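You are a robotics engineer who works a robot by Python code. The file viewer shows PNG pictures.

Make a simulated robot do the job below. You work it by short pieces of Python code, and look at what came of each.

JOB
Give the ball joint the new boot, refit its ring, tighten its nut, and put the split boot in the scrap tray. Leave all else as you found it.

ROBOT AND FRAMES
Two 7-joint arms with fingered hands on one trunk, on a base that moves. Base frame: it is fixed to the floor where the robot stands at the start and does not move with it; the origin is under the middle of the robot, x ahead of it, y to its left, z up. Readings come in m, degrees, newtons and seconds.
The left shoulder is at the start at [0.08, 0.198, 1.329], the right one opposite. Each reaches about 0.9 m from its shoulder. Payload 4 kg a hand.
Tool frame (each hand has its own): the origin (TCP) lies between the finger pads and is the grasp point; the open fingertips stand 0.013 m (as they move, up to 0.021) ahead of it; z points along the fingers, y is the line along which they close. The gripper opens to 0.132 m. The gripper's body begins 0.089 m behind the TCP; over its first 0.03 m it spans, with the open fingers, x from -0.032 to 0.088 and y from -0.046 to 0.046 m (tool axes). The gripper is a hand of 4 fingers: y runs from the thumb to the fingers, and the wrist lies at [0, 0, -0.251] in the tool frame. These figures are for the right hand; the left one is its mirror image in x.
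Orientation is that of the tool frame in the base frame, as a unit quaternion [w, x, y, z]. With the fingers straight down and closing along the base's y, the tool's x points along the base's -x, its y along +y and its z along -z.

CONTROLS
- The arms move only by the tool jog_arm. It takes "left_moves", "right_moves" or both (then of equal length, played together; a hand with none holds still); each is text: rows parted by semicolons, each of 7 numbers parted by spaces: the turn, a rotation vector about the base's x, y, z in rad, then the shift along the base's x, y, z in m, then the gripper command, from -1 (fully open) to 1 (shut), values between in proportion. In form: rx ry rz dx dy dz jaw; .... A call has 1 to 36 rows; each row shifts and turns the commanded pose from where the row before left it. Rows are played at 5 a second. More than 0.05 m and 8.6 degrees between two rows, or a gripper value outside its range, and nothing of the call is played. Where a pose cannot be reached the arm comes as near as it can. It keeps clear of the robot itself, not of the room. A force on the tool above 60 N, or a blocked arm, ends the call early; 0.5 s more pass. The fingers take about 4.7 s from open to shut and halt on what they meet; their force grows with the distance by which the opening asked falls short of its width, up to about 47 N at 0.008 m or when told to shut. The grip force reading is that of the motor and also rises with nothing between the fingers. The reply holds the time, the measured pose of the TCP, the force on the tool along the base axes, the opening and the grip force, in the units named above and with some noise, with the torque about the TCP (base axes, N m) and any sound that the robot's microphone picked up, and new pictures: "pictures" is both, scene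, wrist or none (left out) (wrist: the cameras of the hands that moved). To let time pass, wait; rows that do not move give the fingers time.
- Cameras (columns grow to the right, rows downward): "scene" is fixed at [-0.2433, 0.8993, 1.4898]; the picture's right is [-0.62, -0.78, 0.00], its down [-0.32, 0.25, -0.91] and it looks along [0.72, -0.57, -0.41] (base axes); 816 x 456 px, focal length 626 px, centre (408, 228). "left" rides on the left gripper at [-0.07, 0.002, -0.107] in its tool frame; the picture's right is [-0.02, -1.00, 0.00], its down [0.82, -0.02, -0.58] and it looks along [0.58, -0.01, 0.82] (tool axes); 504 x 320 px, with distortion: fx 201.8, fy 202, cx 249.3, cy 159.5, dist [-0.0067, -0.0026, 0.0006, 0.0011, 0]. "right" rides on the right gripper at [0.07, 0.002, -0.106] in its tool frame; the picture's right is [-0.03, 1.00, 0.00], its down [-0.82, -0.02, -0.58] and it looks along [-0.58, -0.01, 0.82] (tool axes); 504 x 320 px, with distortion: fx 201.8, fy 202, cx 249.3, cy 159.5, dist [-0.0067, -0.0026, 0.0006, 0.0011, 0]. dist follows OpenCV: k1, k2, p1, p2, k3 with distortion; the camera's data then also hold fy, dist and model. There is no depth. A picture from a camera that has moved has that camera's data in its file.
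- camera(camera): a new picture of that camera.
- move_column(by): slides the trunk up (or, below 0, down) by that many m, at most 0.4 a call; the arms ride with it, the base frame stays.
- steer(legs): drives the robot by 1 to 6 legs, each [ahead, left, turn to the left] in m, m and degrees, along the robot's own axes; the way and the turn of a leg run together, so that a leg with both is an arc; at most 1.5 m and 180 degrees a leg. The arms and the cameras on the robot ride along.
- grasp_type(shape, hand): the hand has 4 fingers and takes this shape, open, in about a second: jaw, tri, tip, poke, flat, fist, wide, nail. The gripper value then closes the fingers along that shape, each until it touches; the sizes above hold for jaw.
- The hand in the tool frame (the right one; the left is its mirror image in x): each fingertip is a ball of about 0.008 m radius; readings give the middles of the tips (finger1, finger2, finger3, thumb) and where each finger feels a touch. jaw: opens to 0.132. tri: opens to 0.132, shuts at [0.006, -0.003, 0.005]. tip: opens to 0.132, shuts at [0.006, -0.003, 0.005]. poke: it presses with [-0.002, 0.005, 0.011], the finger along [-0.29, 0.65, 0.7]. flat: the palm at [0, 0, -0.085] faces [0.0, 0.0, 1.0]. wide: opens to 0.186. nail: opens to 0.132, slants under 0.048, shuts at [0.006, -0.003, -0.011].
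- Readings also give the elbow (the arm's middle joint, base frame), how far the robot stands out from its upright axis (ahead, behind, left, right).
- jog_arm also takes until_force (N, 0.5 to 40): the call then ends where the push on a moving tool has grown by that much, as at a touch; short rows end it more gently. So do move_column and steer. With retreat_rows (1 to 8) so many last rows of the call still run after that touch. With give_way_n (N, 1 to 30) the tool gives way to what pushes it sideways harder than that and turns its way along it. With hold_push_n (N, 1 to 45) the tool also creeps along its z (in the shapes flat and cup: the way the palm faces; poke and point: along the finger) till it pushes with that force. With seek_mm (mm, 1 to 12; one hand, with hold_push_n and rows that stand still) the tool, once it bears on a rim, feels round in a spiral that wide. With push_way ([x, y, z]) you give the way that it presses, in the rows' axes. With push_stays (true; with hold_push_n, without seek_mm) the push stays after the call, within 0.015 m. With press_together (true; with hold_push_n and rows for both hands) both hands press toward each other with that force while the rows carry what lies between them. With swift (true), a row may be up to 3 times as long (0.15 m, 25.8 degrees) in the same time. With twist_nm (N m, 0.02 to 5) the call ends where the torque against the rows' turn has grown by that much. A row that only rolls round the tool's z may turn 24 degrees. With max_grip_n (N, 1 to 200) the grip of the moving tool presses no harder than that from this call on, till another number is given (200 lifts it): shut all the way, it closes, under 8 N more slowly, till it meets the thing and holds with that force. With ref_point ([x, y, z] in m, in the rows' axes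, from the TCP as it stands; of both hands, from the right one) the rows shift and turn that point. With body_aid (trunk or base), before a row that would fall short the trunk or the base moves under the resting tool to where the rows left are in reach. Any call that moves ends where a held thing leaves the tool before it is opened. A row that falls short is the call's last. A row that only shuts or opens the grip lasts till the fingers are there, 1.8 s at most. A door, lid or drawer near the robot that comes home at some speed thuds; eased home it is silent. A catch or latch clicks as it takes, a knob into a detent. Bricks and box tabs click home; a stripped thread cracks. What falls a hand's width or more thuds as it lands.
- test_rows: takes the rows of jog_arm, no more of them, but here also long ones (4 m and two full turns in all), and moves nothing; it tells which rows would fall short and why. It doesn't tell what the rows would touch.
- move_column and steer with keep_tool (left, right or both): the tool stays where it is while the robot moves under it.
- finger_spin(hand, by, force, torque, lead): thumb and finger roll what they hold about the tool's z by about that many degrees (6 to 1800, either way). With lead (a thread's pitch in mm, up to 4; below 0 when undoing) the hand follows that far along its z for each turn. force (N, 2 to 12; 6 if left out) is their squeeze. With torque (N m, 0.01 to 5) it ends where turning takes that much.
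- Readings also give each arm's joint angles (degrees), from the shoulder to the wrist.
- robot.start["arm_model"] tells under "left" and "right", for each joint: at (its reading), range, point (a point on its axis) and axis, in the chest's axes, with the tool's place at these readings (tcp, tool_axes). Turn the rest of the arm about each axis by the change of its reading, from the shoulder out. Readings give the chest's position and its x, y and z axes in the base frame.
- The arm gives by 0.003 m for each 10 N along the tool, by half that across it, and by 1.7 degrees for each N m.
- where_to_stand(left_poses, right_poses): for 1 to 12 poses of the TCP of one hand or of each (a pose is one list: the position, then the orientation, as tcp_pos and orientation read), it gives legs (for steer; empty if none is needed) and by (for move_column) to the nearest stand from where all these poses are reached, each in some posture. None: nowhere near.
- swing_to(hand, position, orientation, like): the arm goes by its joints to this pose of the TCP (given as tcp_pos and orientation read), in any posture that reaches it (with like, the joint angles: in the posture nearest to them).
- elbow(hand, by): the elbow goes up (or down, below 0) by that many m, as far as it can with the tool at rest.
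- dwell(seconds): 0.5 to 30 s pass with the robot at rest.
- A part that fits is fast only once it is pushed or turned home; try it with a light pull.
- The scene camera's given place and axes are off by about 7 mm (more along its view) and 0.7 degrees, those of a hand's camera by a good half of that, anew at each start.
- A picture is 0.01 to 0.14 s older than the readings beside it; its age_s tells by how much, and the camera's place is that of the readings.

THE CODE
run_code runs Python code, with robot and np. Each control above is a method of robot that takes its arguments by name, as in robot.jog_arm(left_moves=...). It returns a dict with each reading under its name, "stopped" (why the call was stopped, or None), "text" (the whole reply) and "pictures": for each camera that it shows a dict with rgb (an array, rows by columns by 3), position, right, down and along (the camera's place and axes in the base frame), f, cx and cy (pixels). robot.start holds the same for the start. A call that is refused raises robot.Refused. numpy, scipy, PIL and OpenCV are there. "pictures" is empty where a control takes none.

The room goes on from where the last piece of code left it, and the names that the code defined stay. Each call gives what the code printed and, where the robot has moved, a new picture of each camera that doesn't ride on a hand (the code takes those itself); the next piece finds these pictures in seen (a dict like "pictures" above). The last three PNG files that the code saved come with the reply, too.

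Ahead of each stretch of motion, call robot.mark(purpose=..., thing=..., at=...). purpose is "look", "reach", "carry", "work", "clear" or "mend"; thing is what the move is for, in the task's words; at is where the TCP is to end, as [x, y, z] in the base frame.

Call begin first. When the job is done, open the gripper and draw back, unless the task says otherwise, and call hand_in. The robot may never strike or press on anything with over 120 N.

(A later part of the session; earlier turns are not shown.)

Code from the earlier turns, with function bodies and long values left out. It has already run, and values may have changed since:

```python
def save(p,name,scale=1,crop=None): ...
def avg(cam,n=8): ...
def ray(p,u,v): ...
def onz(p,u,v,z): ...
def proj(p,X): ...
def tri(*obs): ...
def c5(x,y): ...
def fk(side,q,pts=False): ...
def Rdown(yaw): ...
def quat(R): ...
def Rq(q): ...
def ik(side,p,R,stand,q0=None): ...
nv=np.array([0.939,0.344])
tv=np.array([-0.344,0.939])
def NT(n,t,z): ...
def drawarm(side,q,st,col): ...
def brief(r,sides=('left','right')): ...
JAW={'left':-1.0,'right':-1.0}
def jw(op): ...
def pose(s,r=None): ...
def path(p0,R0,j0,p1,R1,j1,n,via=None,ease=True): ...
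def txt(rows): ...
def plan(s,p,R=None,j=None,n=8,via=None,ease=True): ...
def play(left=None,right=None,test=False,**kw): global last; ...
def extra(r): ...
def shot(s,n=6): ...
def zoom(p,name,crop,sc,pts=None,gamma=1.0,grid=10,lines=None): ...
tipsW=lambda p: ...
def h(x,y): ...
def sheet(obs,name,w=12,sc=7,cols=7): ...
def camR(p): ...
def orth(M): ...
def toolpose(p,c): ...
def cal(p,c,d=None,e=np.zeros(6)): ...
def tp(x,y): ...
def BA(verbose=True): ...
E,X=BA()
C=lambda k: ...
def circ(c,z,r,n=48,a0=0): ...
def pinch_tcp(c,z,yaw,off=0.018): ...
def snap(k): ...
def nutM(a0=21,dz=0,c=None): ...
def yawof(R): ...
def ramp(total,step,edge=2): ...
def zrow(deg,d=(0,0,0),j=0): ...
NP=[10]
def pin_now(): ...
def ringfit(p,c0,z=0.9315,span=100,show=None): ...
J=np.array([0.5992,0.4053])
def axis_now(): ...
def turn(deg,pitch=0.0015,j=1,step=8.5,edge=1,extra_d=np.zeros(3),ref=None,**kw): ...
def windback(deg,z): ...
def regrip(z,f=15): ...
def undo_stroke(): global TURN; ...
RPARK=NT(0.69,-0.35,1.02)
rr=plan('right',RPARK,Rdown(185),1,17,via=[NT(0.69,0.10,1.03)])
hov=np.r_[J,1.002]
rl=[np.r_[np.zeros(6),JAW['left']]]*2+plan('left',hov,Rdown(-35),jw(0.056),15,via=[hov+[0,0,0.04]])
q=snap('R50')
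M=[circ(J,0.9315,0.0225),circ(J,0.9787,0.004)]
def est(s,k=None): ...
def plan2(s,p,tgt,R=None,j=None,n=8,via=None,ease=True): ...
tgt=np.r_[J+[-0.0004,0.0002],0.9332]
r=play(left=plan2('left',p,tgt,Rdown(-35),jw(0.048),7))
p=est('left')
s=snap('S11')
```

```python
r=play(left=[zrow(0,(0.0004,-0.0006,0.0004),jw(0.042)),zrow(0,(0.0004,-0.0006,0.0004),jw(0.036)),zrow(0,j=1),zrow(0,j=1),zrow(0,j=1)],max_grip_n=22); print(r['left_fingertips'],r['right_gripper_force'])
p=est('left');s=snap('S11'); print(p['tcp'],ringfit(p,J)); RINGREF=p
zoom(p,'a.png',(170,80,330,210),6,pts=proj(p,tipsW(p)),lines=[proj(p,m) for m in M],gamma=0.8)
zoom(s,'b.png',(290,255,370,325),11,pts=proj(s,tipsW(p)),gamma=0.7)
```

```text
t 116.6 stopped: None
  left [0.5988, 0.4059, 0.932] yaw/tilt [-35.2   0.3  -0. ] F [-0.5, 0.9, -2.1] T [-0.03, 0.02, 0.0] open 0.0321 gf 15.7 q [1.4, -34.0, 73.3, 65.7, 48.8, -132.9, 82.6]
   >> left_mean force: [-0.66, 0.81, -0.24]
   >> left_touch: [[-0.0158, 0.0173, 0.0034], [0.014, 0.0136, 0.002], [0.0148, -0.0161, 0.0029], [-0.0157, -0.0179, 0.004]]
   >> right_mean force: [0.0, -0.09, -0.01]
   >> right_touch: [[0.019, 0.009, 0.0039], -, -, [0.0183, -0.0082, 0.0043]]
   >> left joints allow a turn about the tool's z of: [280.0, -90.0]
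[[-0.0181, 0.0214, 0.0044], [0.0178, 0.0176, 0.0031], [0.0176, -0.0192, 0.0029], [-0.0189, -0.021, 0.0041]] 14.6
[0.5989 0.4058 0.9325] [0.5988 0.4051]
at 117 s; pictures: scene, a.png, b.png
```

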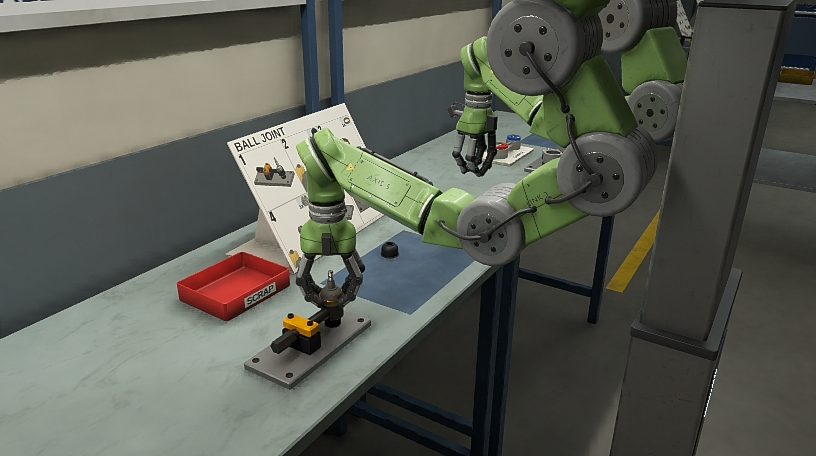

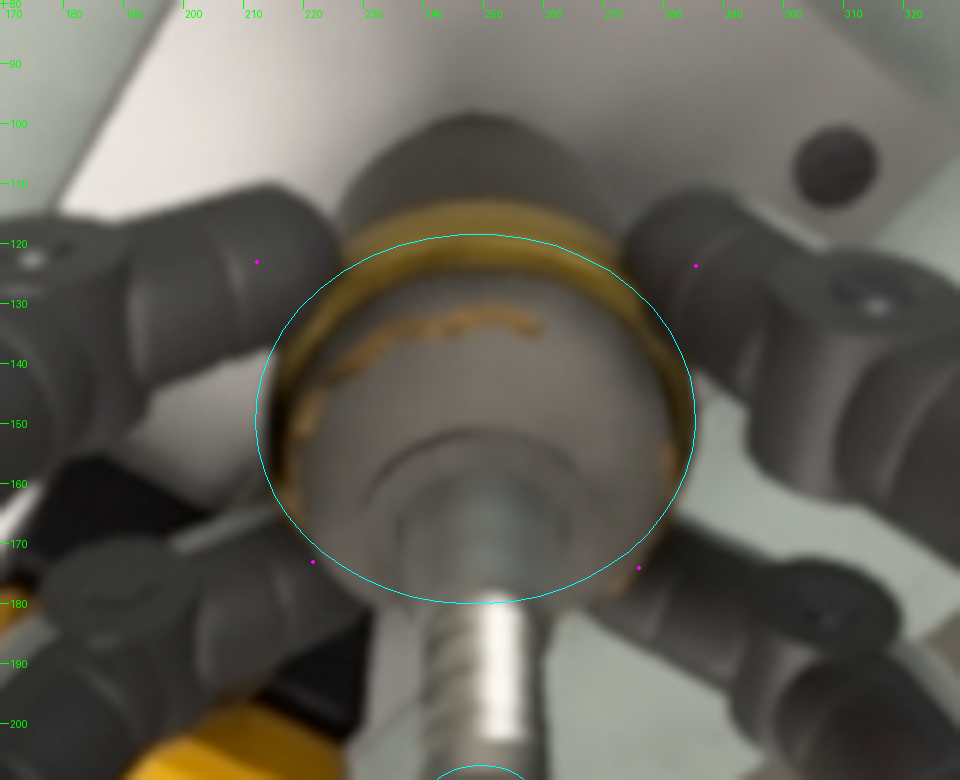

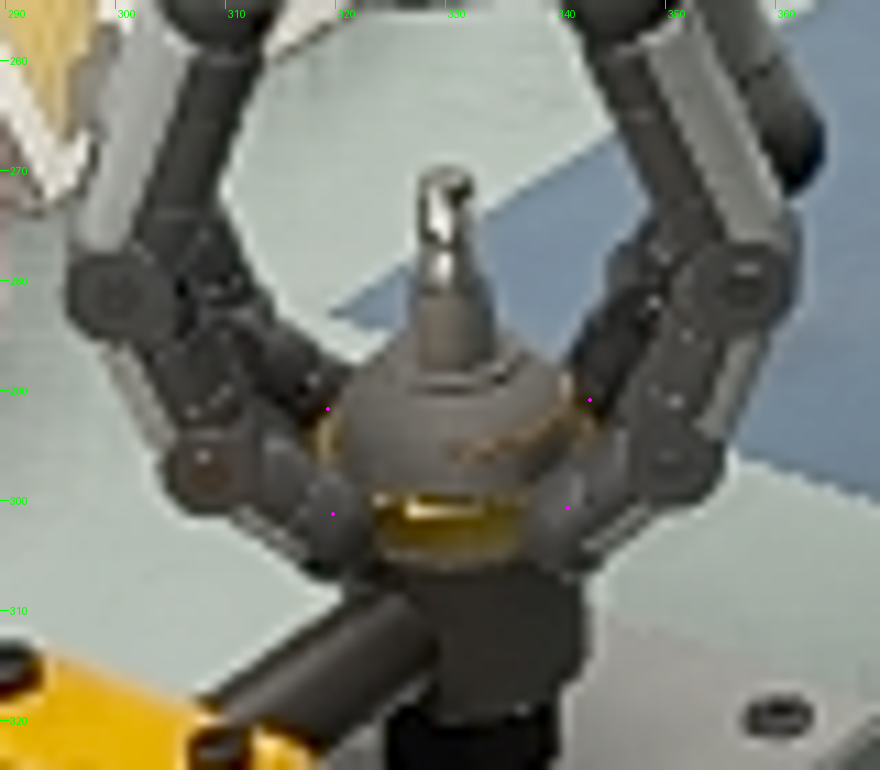

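```python
robot.mark(purpose='work',thing='ring',at=[J[0],J[1],1.0])
r=play(left=[zrow(0,(0,0,dz),1) for dz in (0.0005,0.001,0.0015,0.0015,0.0015)],until_force=30); print(r['left_fingertips'])
p=est('left');s=snap('S11'); print(p['tcp'])
zoom(p,'a.png',(170,80,330,210),6,gamma=0.8)
zoom(s,'b.png',(290,255,370,325),11,gamma=0.7)
```

```text
t 118.9 stopped: None
  left [0.5976, 0.4057, 0.9399] yaw/tilt [-35.    0.1  -0.1] F [-0.5, 0.3, -1.3] T [-0.04, 0.03, 0.0] open 0.0313 gf 15.1 q [1.3, -34.6, 74.7, 65.6, 49.6, -134.1, 83.5]
   >> left_touch: [[-0.0151, 0.0171, 0.0036], [0.0147, 0.0136, 0.003], [0.0149, -0.0157, 0.0031], [-0.0149, -0.0175, 0.0034]]
   >> right_touch: [[0.0192, 0.0088, 0.0039], -, -, [0.0192, -0.0077, 0.0048]]
   >> left joints allow a turn about the tool's z of: [280.0, -90.0]
   >> heard: pop
[[-0.0176, 0.0205, 0.0029], [0.0178, 0.0176, 0.0031], [0.0191, -0.0184, 0.0041], [-0.0189, -0.021, 0.0041]]
[0.5984 0.4059 0.9399]
at 119 s; pictures: scene, a.png, b.png
```

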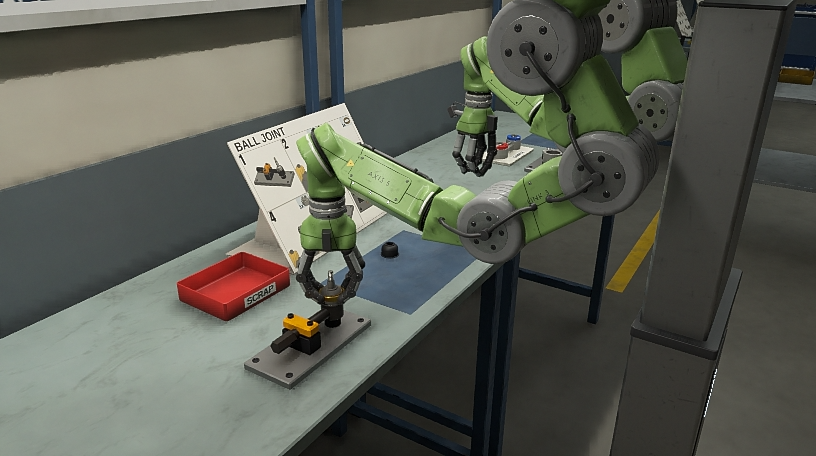

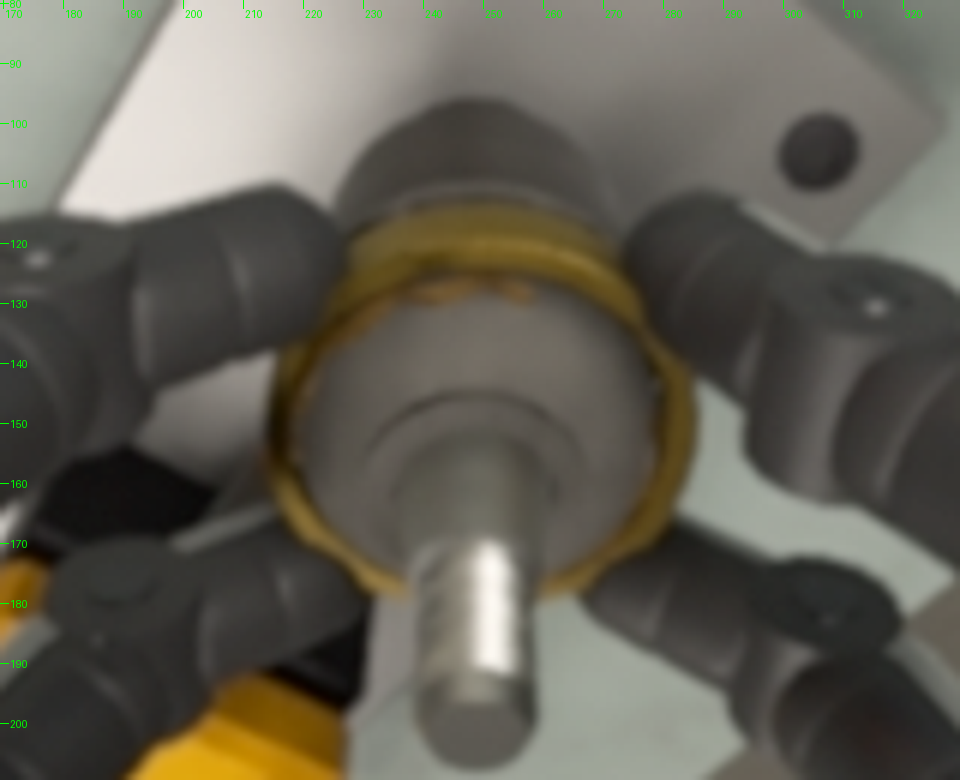

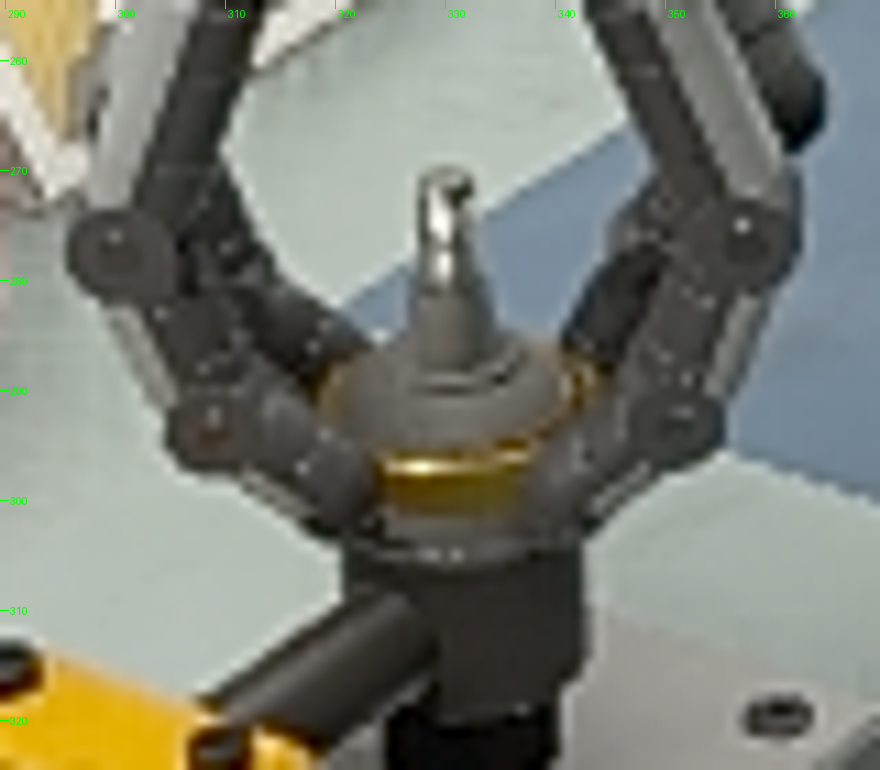

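```python
def check(p,rows):
    P=p['tcp']+np.cumsum(np.array(rows)[:,3:6],axis=0); print('radial mm / z',[(int(np.linalg.norm(x[:2]-J)*1000),round(float(x[2]),3)) for x in P])
RD_=NT(0.70,0.0,0.878)
robot.mark(purpose='carry',thing='ring',at=[RD_[0],RD_[1],0.869])
up=[zrow(0,(0,0,dz),1) for dz in (0.003,0.007,0.012,0.016,0.018)]
p1=p['tcp']+[0,0,0.056]
rows=up+path(p1,p['R'],1,RD_+[0,0,0.01],Rdown(-45),1,11,via=[p1+[0,0,0.03],np.r_[RD_[:2],1.02]],ease=False)+[zrow(0,(0,0,-0.01),1)]
check(p,rows); play(left=rows,test=True)
r=play(left=rows)
p=est('left');s=snap('S12'); print(p['tcp'])
zoom(p,'a.png',(170,80,330,210),6,gamma=0.8)
u,v=proj(s,p['tcp']).astype(int); zoom(s,'b.png',(u-40,v-40,u+40,v+30),11,gamma=0.7)
```

```text
radial mm / z [(1, 0.943), (1, 0.95), (1, 0.962), (1, 0.978), (1, 0.996), (16, 1.009), (38, 1.011), (61, 1.009), (83, 1.004), (104, 0.996), (124, 0.985), (141, 0.97), (156, 0.953), (166, 0.932), (172, 0.911), (174, 0.888), (174, 0.878)]
every row is in reach
left fingertips at the last pose, as now bent (base frame): [[0.684, 0.242, 0.875], [0.657, 0.266, 0.874], [0.631, 0.24, 0.873], [0.656, 0.212, 0.874]]
t 122.8 stopped: None
  left [0.6572, 0.2395, 0.8774] yaw/tilt [-44.8  -0.2  -0.1] F [-0.7, -0.8, -0.1] T [0.0, -0.01, 0.01] open 0.0317 gf 15.5 q [-26.0, -23.7, 66.4, 53.1, 39.5, -117.5, 90.8]
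   >> left_touch: [[-0.0151, 0.0171, 0.0035], [0.0152, 0.0134, 0.0031], [0.0149, -0.0152, 0.003], [-0.0158, -0.0171, 0.0039]]
   >> right_touch: [[0.019, 0.0095, 0.004], -, -, [0.0187, -0.0073, 0.0039]]
   >> left joints allow a turn about the tool's z of: [270.0, -80.0]
[0.6574 0.2398 0.8775]
at 123 s; pictures: scene, a.png, b.png
```

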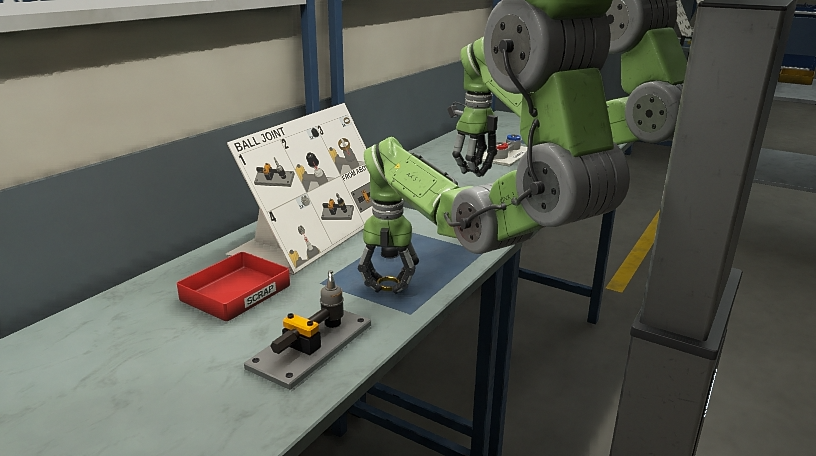

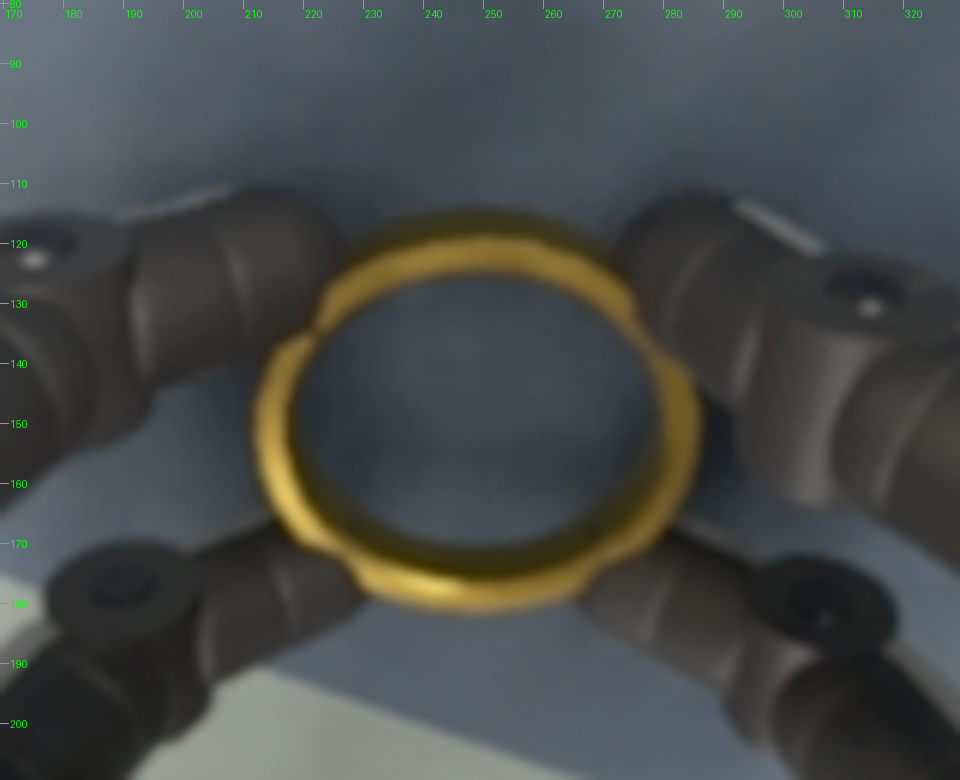

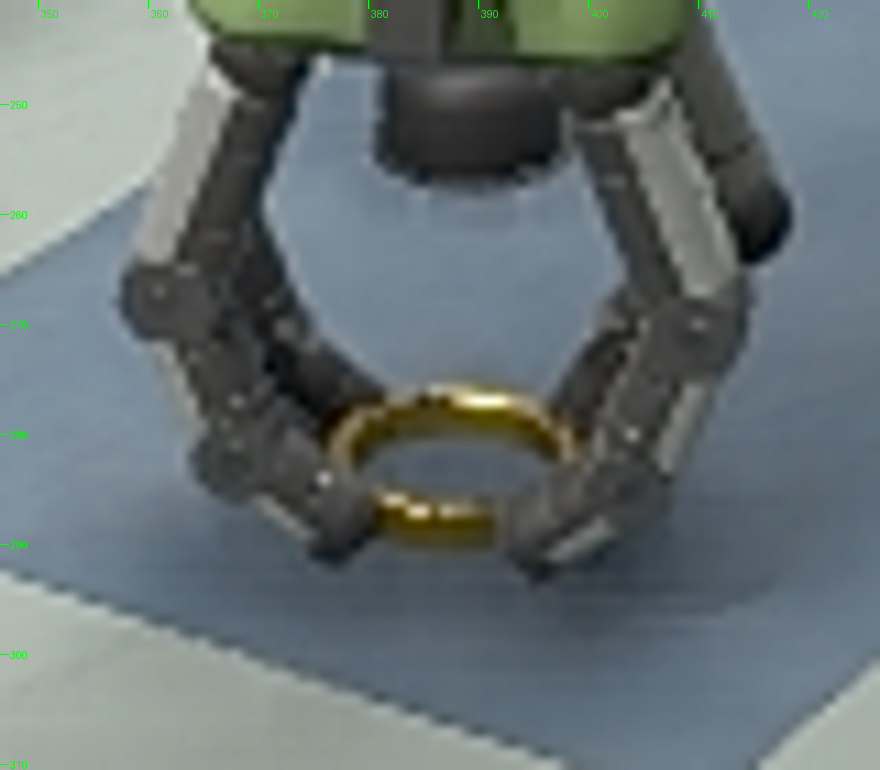

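```python
r=play(left=[zrow(0,(0,0,-dz),1) for dz in [0.002]+[0.0012]*9],until_force=4)
p=est('left');s=snap('S12'); print(p['tcp']); RINGDOWN=p
zoom(s,'b.png',(u-40,v-40,u+40,v+30),11,gamma=0.7)
```

```text
t 124.5 stopped: stopped in row 6 (left hand): the force on the tool changed by as much as was asked; the commanded pose now lies on the row's line, as far along as the tool got
  left [0.6578, 0.239, 0.8718] yaw/tilt [-44.7  -0.3  -0.1] F [0.4, 1.0, 1.5] T [-0.02, -0.04, 0.02] open 0.0308 gf 22.3 q [-25.9, -23.5, 65.8, 53.0, 39.1, -116.6, 90.3]
   >> left_touch: [[-0.0153, 0.017, 0.0028], [0.0151, 0.0134, 0.0023], [0.0148, -0.0154, 0.0034], [-0.0164, -0.0181, 0.0031]]
   >> right_touch: [[0.0184, 0.009, 0.004], -, -, [0.0178, -0.0082, 0.0038]]
   >> left joints allow a turn about the tool's z of: [270.0, -90.0]
   >> stopped in row 6 (left hand): the force on the tool changed by as much as was asked; the commanded pose now lies on the row's line, as far along as the tool got
[0.6578 0.2393 0.8721]
at 124 s; pictures: scene, b.png
```

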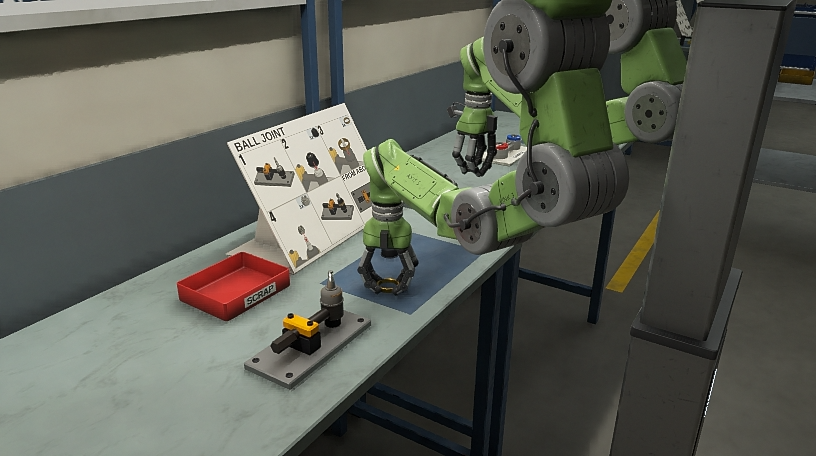

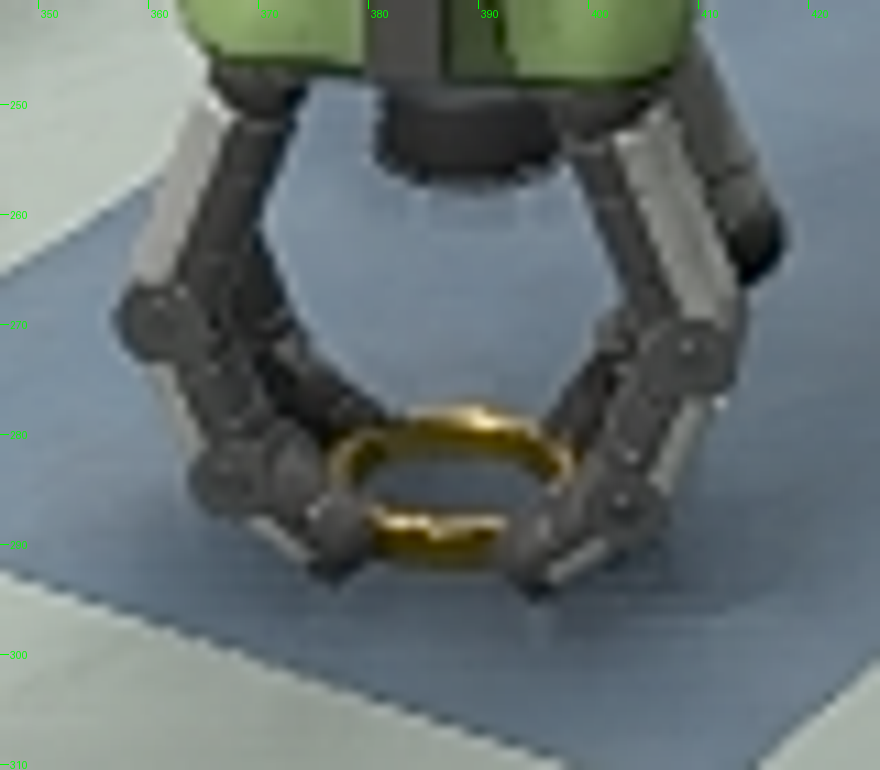

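```python
robot.mark(purpose='clear',thing='ring',at=(p['tcp']+[0,0,0.02]).tolist())
jo=jw(0.048)
r=play(left=[zrow(0,j=jo),zrow(0,(0,0,0.006),jo),zrow(0,(0,0,0.012),jo)])
p=est('left'); RINGMAT=p; RC=ringfit(p,RINGDOWN['tcp'][:2],z=0.8675,span=180); print('ring on mat',RC)
zoom(p,'c.png',(170,80,330,210),5,gamma=0.8,lines=[proj(p,circ(RC,0.8675,0.0225)),proj(p,circ(RC,0.8595,0.0225))])
tgt=np.r_[J+[-0.0003,0],0.937]
robot.mark(purpose='reach',thing='split boot',at=tgt.tolist())
h1=np.r_[tgt[:2],0.997]
rows=path(p['tcp'],p['R'],jo,h1,Rdown(-35),jo,10,via=[np.r_[p['tcp'][:2],1.02],h1+[0,0,0.035]],ease=False)+[zrow(0,(0,0,-dz),jw(0.044)) for dz in (0.018,0.016,0.013,0.009,0.004)]
check(p,rows)
r=play(left=rows)
p=est('left');s=snap('S13'); print(p['tcp'])
MB=[circ(J,0.9225,0.0205),circ(J,0.937,0.0185),circ(J,0.9465,0.0105),circ(J,0.9787,0.004)]
zoom(p,'a.png',(170,80,330,230),6,pts=proj(p,tipsW(p)),lines=[proj(p,m) for m in MB],gamma=0.8)
zoom(s,'b.png',(290,255,410,325),9,pts=proj(s,tipsW(p)),lines=[proj(s,m) for m in MB],gamma=0.7)
```

```text
t 126.3 stopped: None
  left [0.6575, 0.2398, 0.8925] yaw/tilt [-44.7  -0.4  -0. ] F [0.7, 0.3, -0.3] T [0.02, 0.03, -0.01] open 0.0456 gf 0.0 q [-25.9, -24.9, 69.1, 53.3, 40.9, -120.0, 92.2]
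   >> right_touch: [[0.0191, 0.0084, 0.006], -, -, [0.019, -0.0078, 0.0053]]
   >> left joints allow a turn about the tool's z of: [280.0, -80.0]
ring on mat [0.6576 0.2399]
radial mm / z [(172, 0.917), (165, 0.941), (152, 0.962), (134, 0.98), (114, 0.994), (91, 1.004), (67, 1.011), (42, 1.014), (17, 1.012), (0, 0.997), (0, 0.979), (0, 0.963), (0, 0.95), (0, 0.941), (0, 0.937)]
t 129.7 stopped: None
  left [0.598, 0.4059, 0.9364] yaw/tilt [-35.1   0.2  -0.2] F [0.7, 0.3, 0.2] T [0.04, 0.02, -0.02] open 0.0431 gf 0.0 q [1.5, -32.6, 71.1, 68.5, 51.8, -136.8, 85.2]
   >> right_touch: [[0.0188, 0.0086, 0.0044], -, -, [0.0189, -0.0083, 0.005]]
   >> left joints allow a turn about the tool's z of: [280.0, -90.0]
[0.599  0.4056 0.9366]
at 130 s; pictures: scene, c.png, a.png, b.png
```

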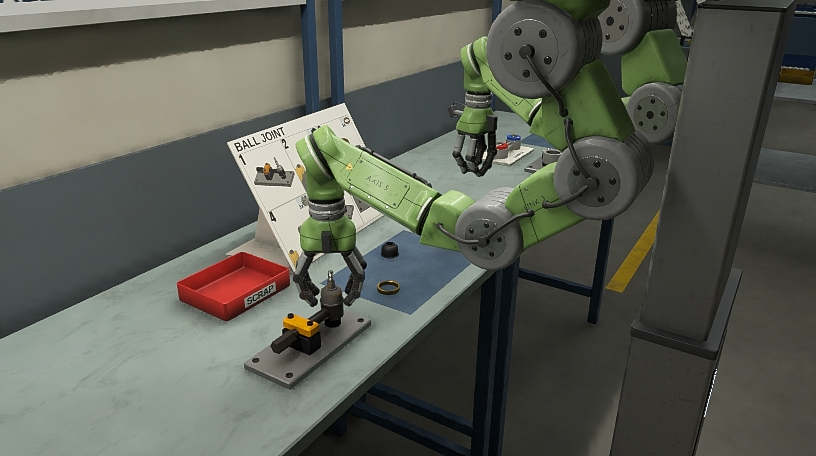

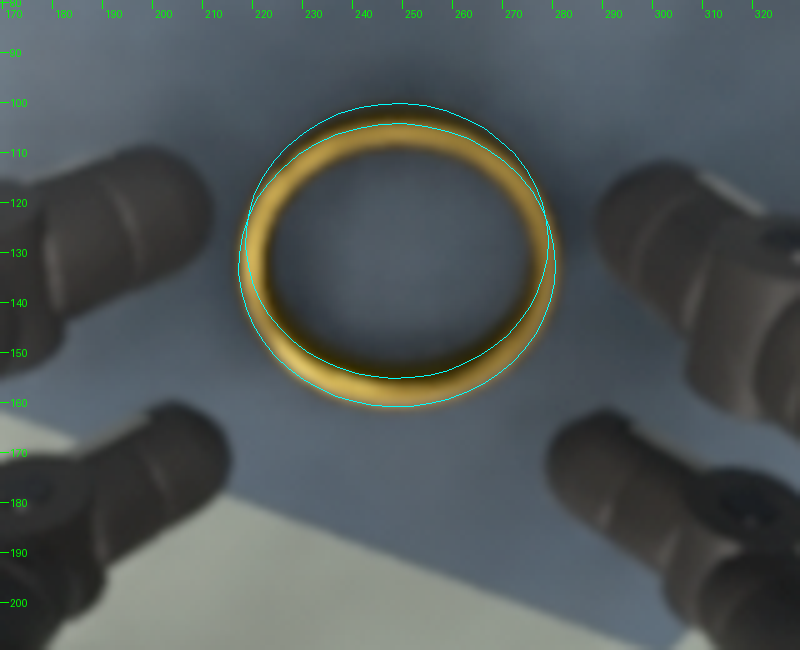

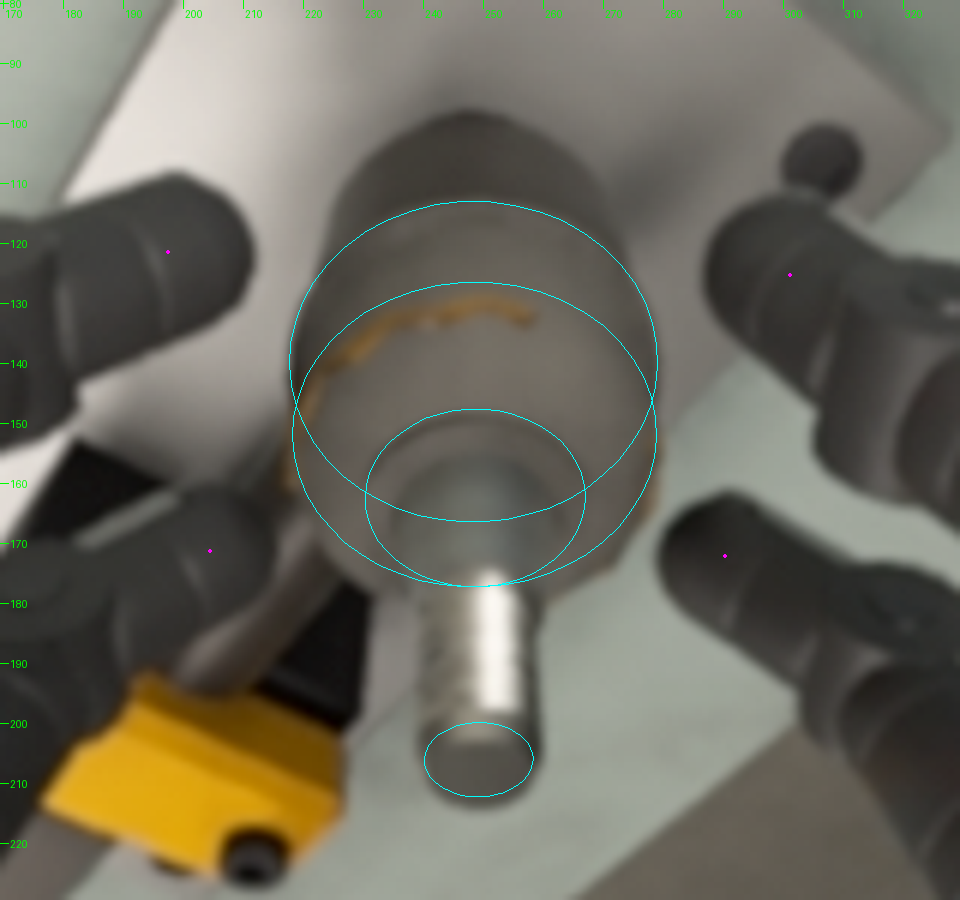

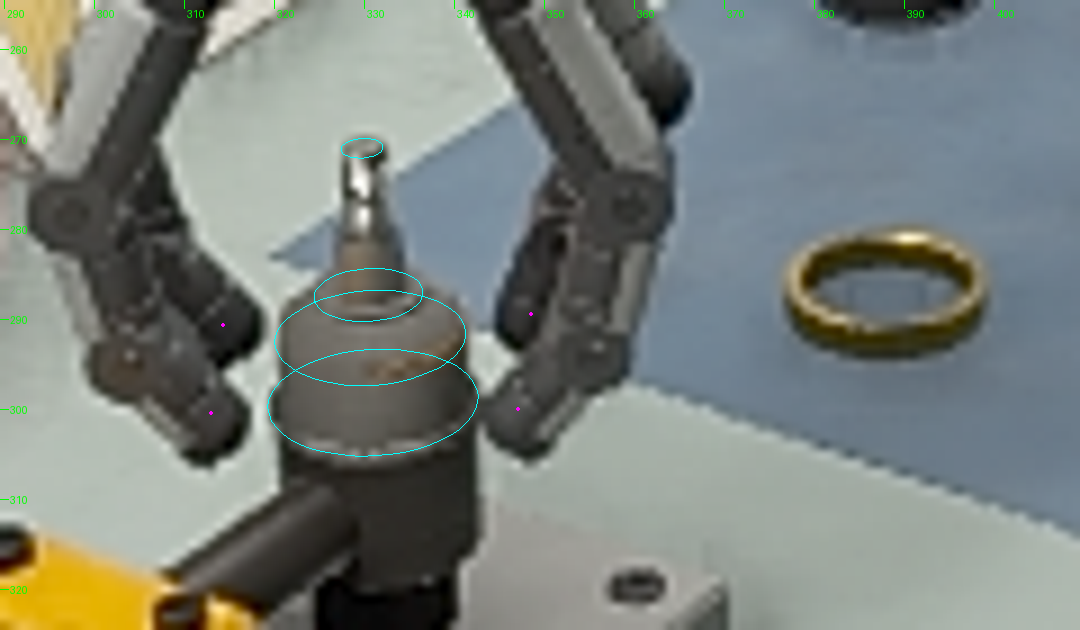

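```python
OLDSEAT=(p,s)
r=play(left=[zrow(0,(-0.0003,-0.0003,-0.0003),jw(0.035)),zrow(0,j=jw(0.028)),zrow(0,j=1),zrow(0,j=1)],max_grip_n=24); print(r['left_fingertips'])
p=est('left'); BOOTREF=p; print(p['tcp'])
zoom(p,'c.png',(170,80,330,230),6,gamma=0.8)
robot.mark(purpose='work',thing='split boot',at=[J[0],J[1],1.0])
r=play(left=[zrow(0,(0,0,dz),1) for dz in (0.0005,0.001,0.0015,0.002,0.002,0.002)],until_force=30); print(r['left_fingertips'])
p=est('left');s=snap('S14'); print(p['tcp'])
zoom(p,'a.png',(170,80,330,230),6,gamma=0.8)
zoom(s,'b.png',(290,255,370,325),11,gamma=0.7)
```

```text
t 131.4 stopped: None
  left [0.5982, 0.4062, 0.9365] yaw/tilt [-35.2   0.1  -0.1] F [1.9, 1.0, 0.7] T [0.21, 0.03, -0.04] open 0.0242 gf 23.9 q [1.4, -32.7, 71.1, 68.7, 51.5, -136.6, 85.1]
   >> left_mean force: [0.56, 0.28, -0.12]
   >> left_touch: [[-0.0136, 0.0155, 0.0113], [0.0142, 0.0131, 0.011], [0.015, -0.0148, 0.0108], [-0.0157, -0.0124, 0.0031]]
   >> right_mean force: [-0.1, 0.1, -0.05]
   >> right_touch: [[0.0193, 0.0091, 0.005], -, -, [0.0187, -0.008, 0.0048]]
   >> left joints allow a turn about the tool's z of: [280.0, -90.0]
[[-0.0179, 0.0166, 0.0038], [0.0174, 0.016, 0.0039], [0.0185, -0.0181, 0.0038], [-0.019, -0.0152, 0.0027]]
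[0.5989 0.4058 0.9361]
t 133.0 stopped: None
  left [0.5977, 0.4052, 0.9449] yaw/tilt [-35.    0.2  -0.2] F [0.3, 0.6, 0.2] T [-0.02, 0.03, -0.01] open 0.0234 gf 24.1 q [1.4, -33.5, 73.3, 68.2, 53.0, -138.4, 86.4]
   >> left_touch: [[-0.0138, 0.0149, 0.0111], [0.0145, 0.0105, 0.0053], [0.014, -0.0141, 0.01], [-0.016, -0.0107, 0.0027]]
   >> right_touch: [[0.0183, 0.0092, 0.0046], -, -, [0.019, -0.0081, 0.0048]]
   >> left joints allow a turn about the tool's z of: [280.0, -90.0]
   >> heard: pop
[[-0.0179, 0.0166, 0.0038], [0.0175, 0.0129, 0.0033], [0.0177, -0.016, 0.0044], [-0.0194, -0.0145, 0.0022]]
[0.5981 0.4051 0.9458]
at 133 s; pictures: scene, c.png, a.png, b.png
```

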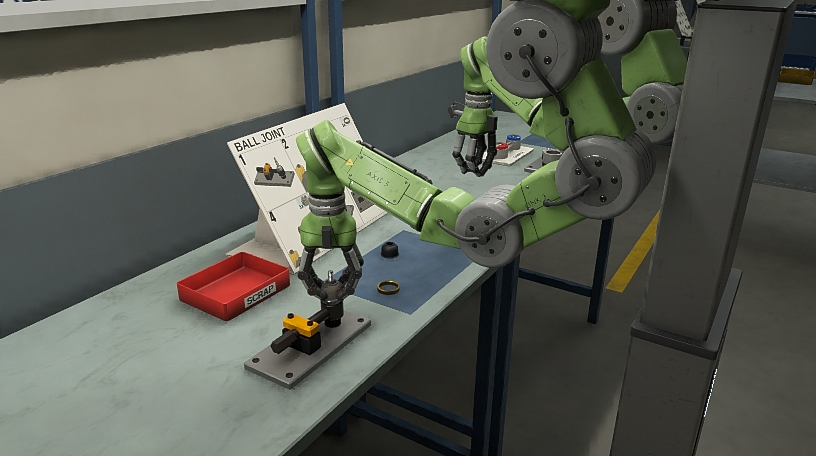

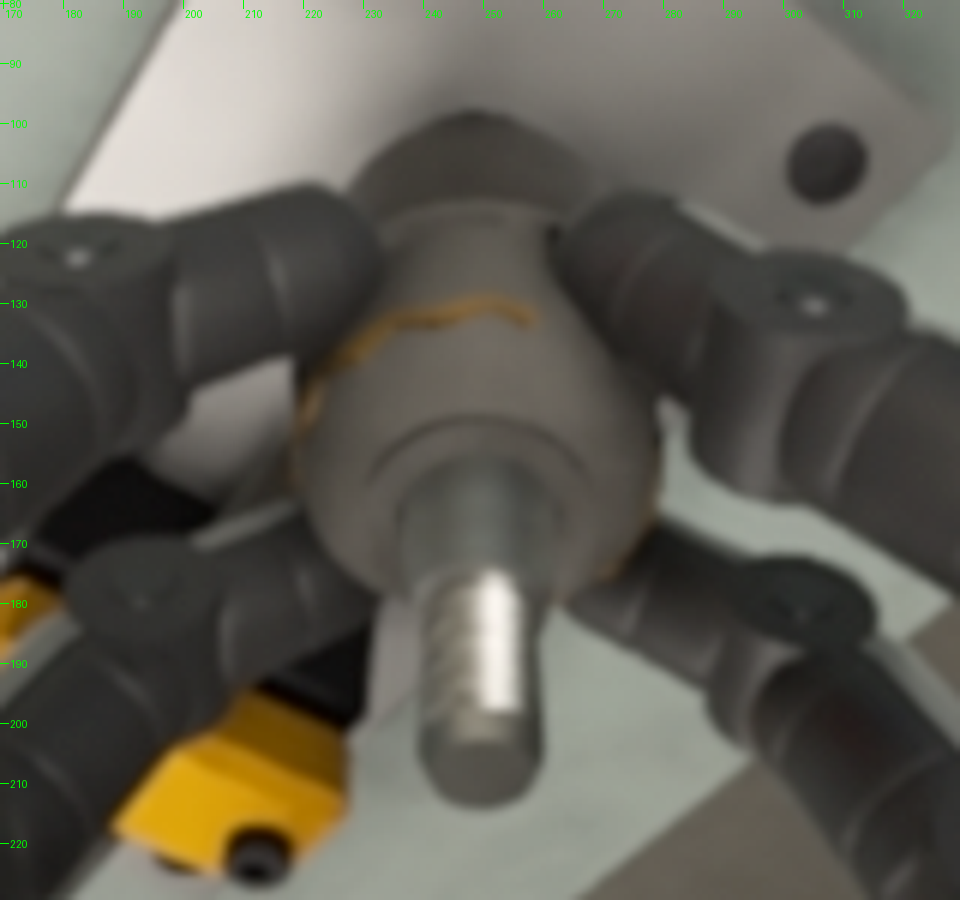

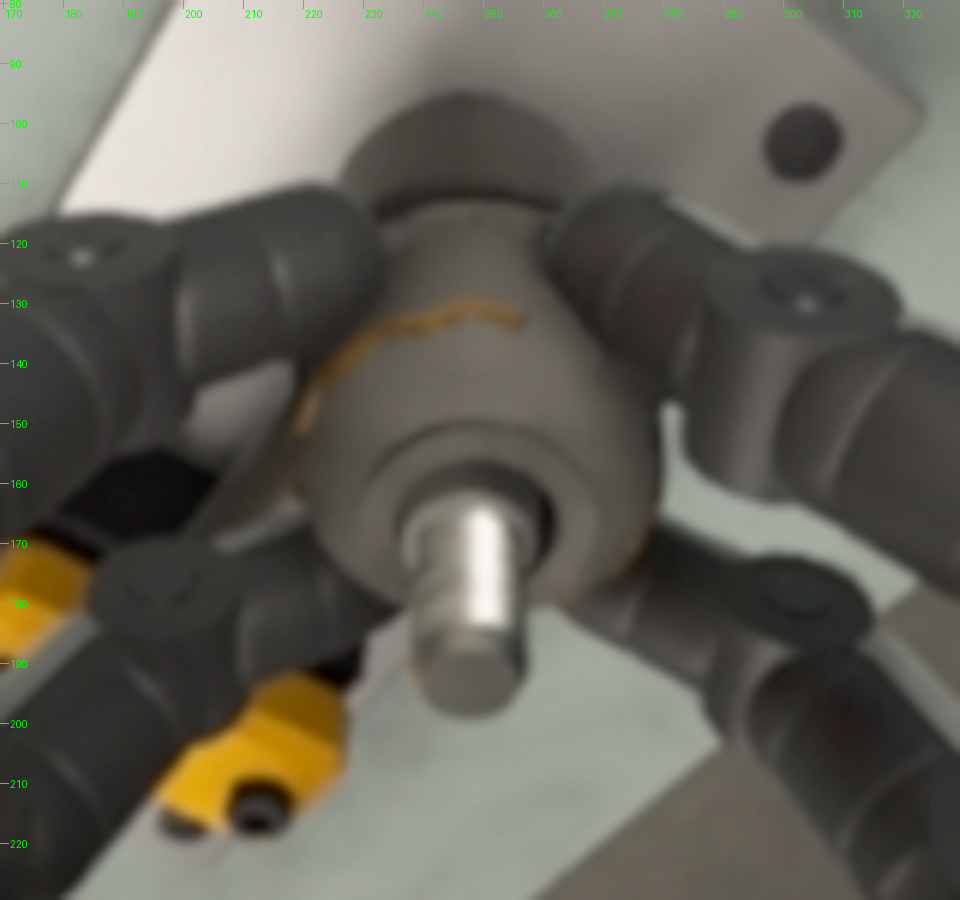

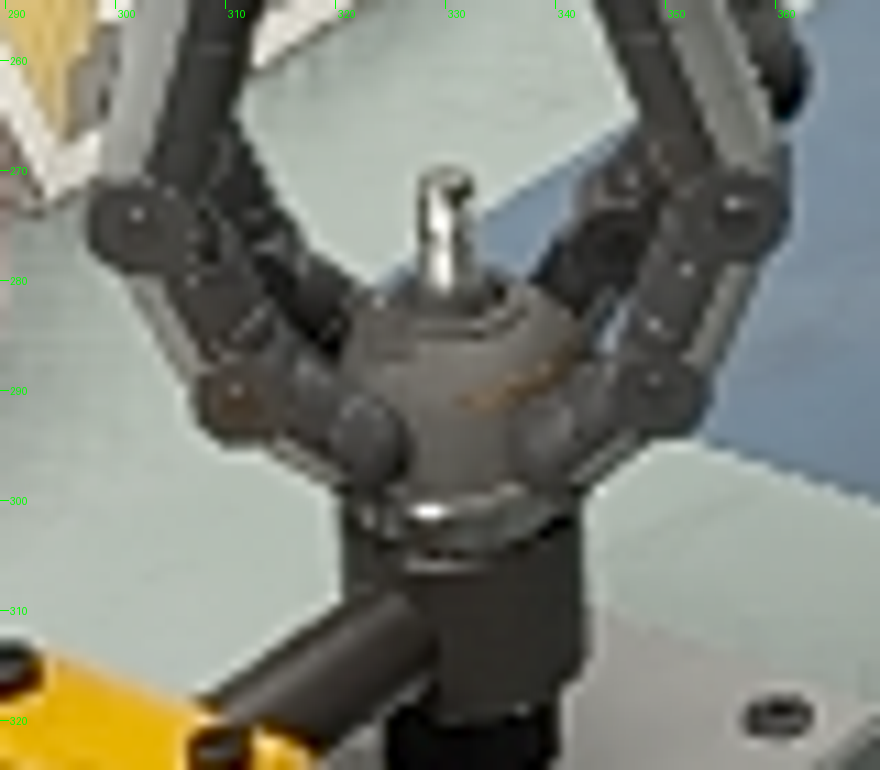

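```python
a=tri((C('S14'),289,268),(C('R3'),*h(262,192)),(C('R2'),*h(692,517))); print(a)
b=tri((C('S14'),225,304),(C('R2'),*h(748,625))); print(b)
c_=tri((C('S14'),177,283),(C('R2'),*h(617,657)),(C('R3'),*h(145,475))); print(c_)
d_=onz(C('S14'),242,252,c_[0][2]); print(d_)
TC=np.mean([a[0],b[0],c_[0],d_],axis=0); print(TC,TC[:2]@nv,TC[:2]@tv,[(round(x[:2]@nv,3),round(x[:2]@tv,3)) for x in (a[0],b[0],c_[0],d_)])
NB=tri((C('S14'),370+315/16-.5,230+218/16-.5),(C('R2'),*h(672,158))); print('new boot hole',NB); NB=NB[0]
MN=[circ(NB,0.8595,0.0205),circ(NB,0.8835,0.0105),circ(NB,0.8835,0.0075)]
zoom(C('R2'),'a.png',(240,35,295,90),12,lines=[proj(C('R2'),m) for m in MN],gamma=0.6)
TP=TC[:2]-0.008*nv
up=[zrow(0,(0,0,dz),1) for dz in (0.003,0.006,0.010,0.012,0.013,0.014)]
p1=p['tcp']+[0,0,0.058]
rows=up+path(p1,p['R'],1,np.r_[TP,0.898],Rdown(-35),1,12,via=[p1+[0,0,0.025],np.r_[TP,1.03]],ease=False)+[zrow(0,(0,0,-0.011),1)]
check(p,rows); play(left=rows+[zrow(0,(0,0,-0.012),1)],test=True)
```

```text
(array([0.7853, 0.3891, 0.8995]), [0.002, 0.0015, 0.0005])
(array([0.7371, 0.5462, 0.8967]), [0.0001, 0.0001])
(array([0.8656, 0.5891, 0.8977]), [0.0008, 0.0007, 0.0015])
[0.9157 0.433  0.8977]
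[0.8259 0.4893 0.8979] 0.943889286425006 0.17537534220305875 [(np.float64(0.871), np.float64(0.095)), (np.float64(0.88), np.float64(0.259)), (np.float64(1.015), np.float64(0.255)), (np.float64(1.009), np.float64(0.092))]
new boot hole (array([0.7859, 0.1414, 0.8859]), [0.0001, 0.0001])
radial mm / z [(1, 0.949), (1, 0.955), (1, 0.965), (1, 0.977), (1, 0.99), (1, 1.004), (19, 1.014), (44, 1.017), (69, 1.016), (94, 1.014), (118, 1.009), (142, 1.003), (165, 0.993), (187, 0.981), (206, 0.965), (221, 0.946), (230, 0.923), (233, 0.898), (233, 0.887)]
every row is in reach
left fingertips at the last pose, as now bent (base frame): [[0.843, 0.49, 0.87], [0.811, 0.508, 0.871], [0.795, 0.484, 0.87], [0.827, 0.464, 0.872]]
at 133 s; pictures: scene, a.png
```

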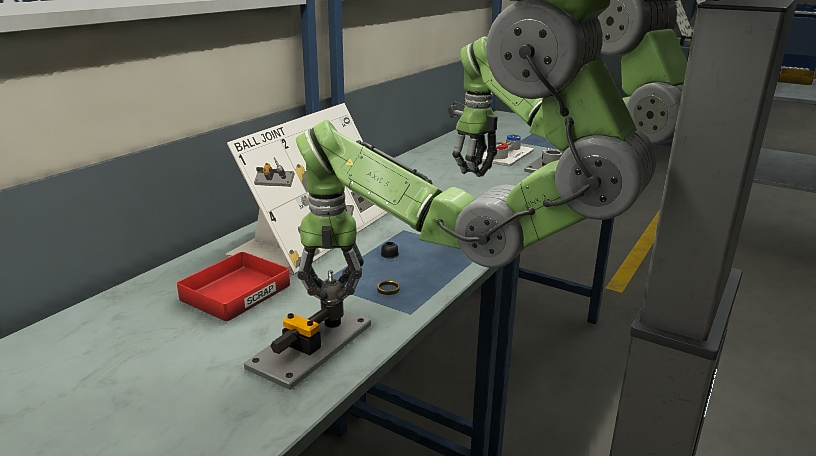

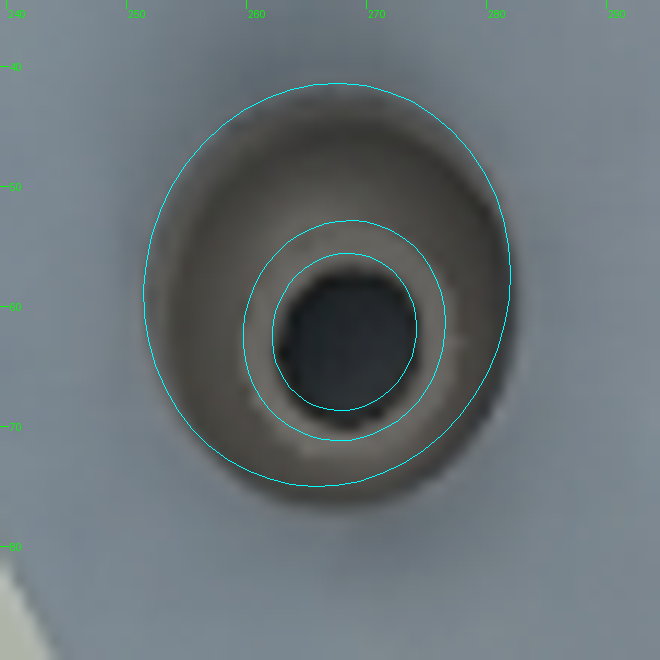

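```python
TP=TC[:2]-0.002*nv
robot.mark(purpose='carry',thing='split boot',at=[TP[0],TP[1],0.876])
rows=up+path(p1,p['R'],1,np.r_[TP,0.897],Rdown(0),1,12,via=[p1+[0,0,0.025],np.r_[TP,1.04]],ease=False)+[zrow(0,(0,0,-0.011),1)]
t=robot.test_rows(left_moves=txt(rows+[zrow(0,(0,0,-0.012),1)]))['text']; print(t)
if t.startswith('every'):
    r=play(left=rows)
    p=est('left');s=snap('S15'); print(p['tcp'])
    save(p,'a.png',2)
    zoom(s,'b.png',(300,255,360,325),12,gamma=0.7)
```

```text
every row is in reach
left fingertips at the last pose, as now bent (base frame): [[0.842, 0.506, 0.869], [0.806, 0.502, 0.87], [0.806, 0.473, 0.869], [0.844, 0.475, 0.871]]
t 137.3 stopped: None
  left [0.824, 0.4885, 0.8862] yaw/tilt [-0.2  0.2 -0.1] F [-0.2, 0.3, -0.3] T [0.01, 0.01, -0.04] open 0.0232 gf 24.6 q [1.0, 47.3, 16.0, 16.9, 29.1, -96.3, 98.1]
   >> left_touch: [[-0.0151, 0.0157, 0.0128], [0.015, 0.01, 0.0034], [0.0143, -0.015, 0.011], [-0.0163, -0.011, 0.0024]]
   >> right_touch: [[0.0191, 0.0088, 0.0056], -, -, [0.0189, -0.0078, 0.0035]]
   >> left joints allow a turn about the tool's z of: [270.0, -70.0]
[0.824  0.489  0.8858]
at 137 s; pictures: scene, a.png, b.png
```

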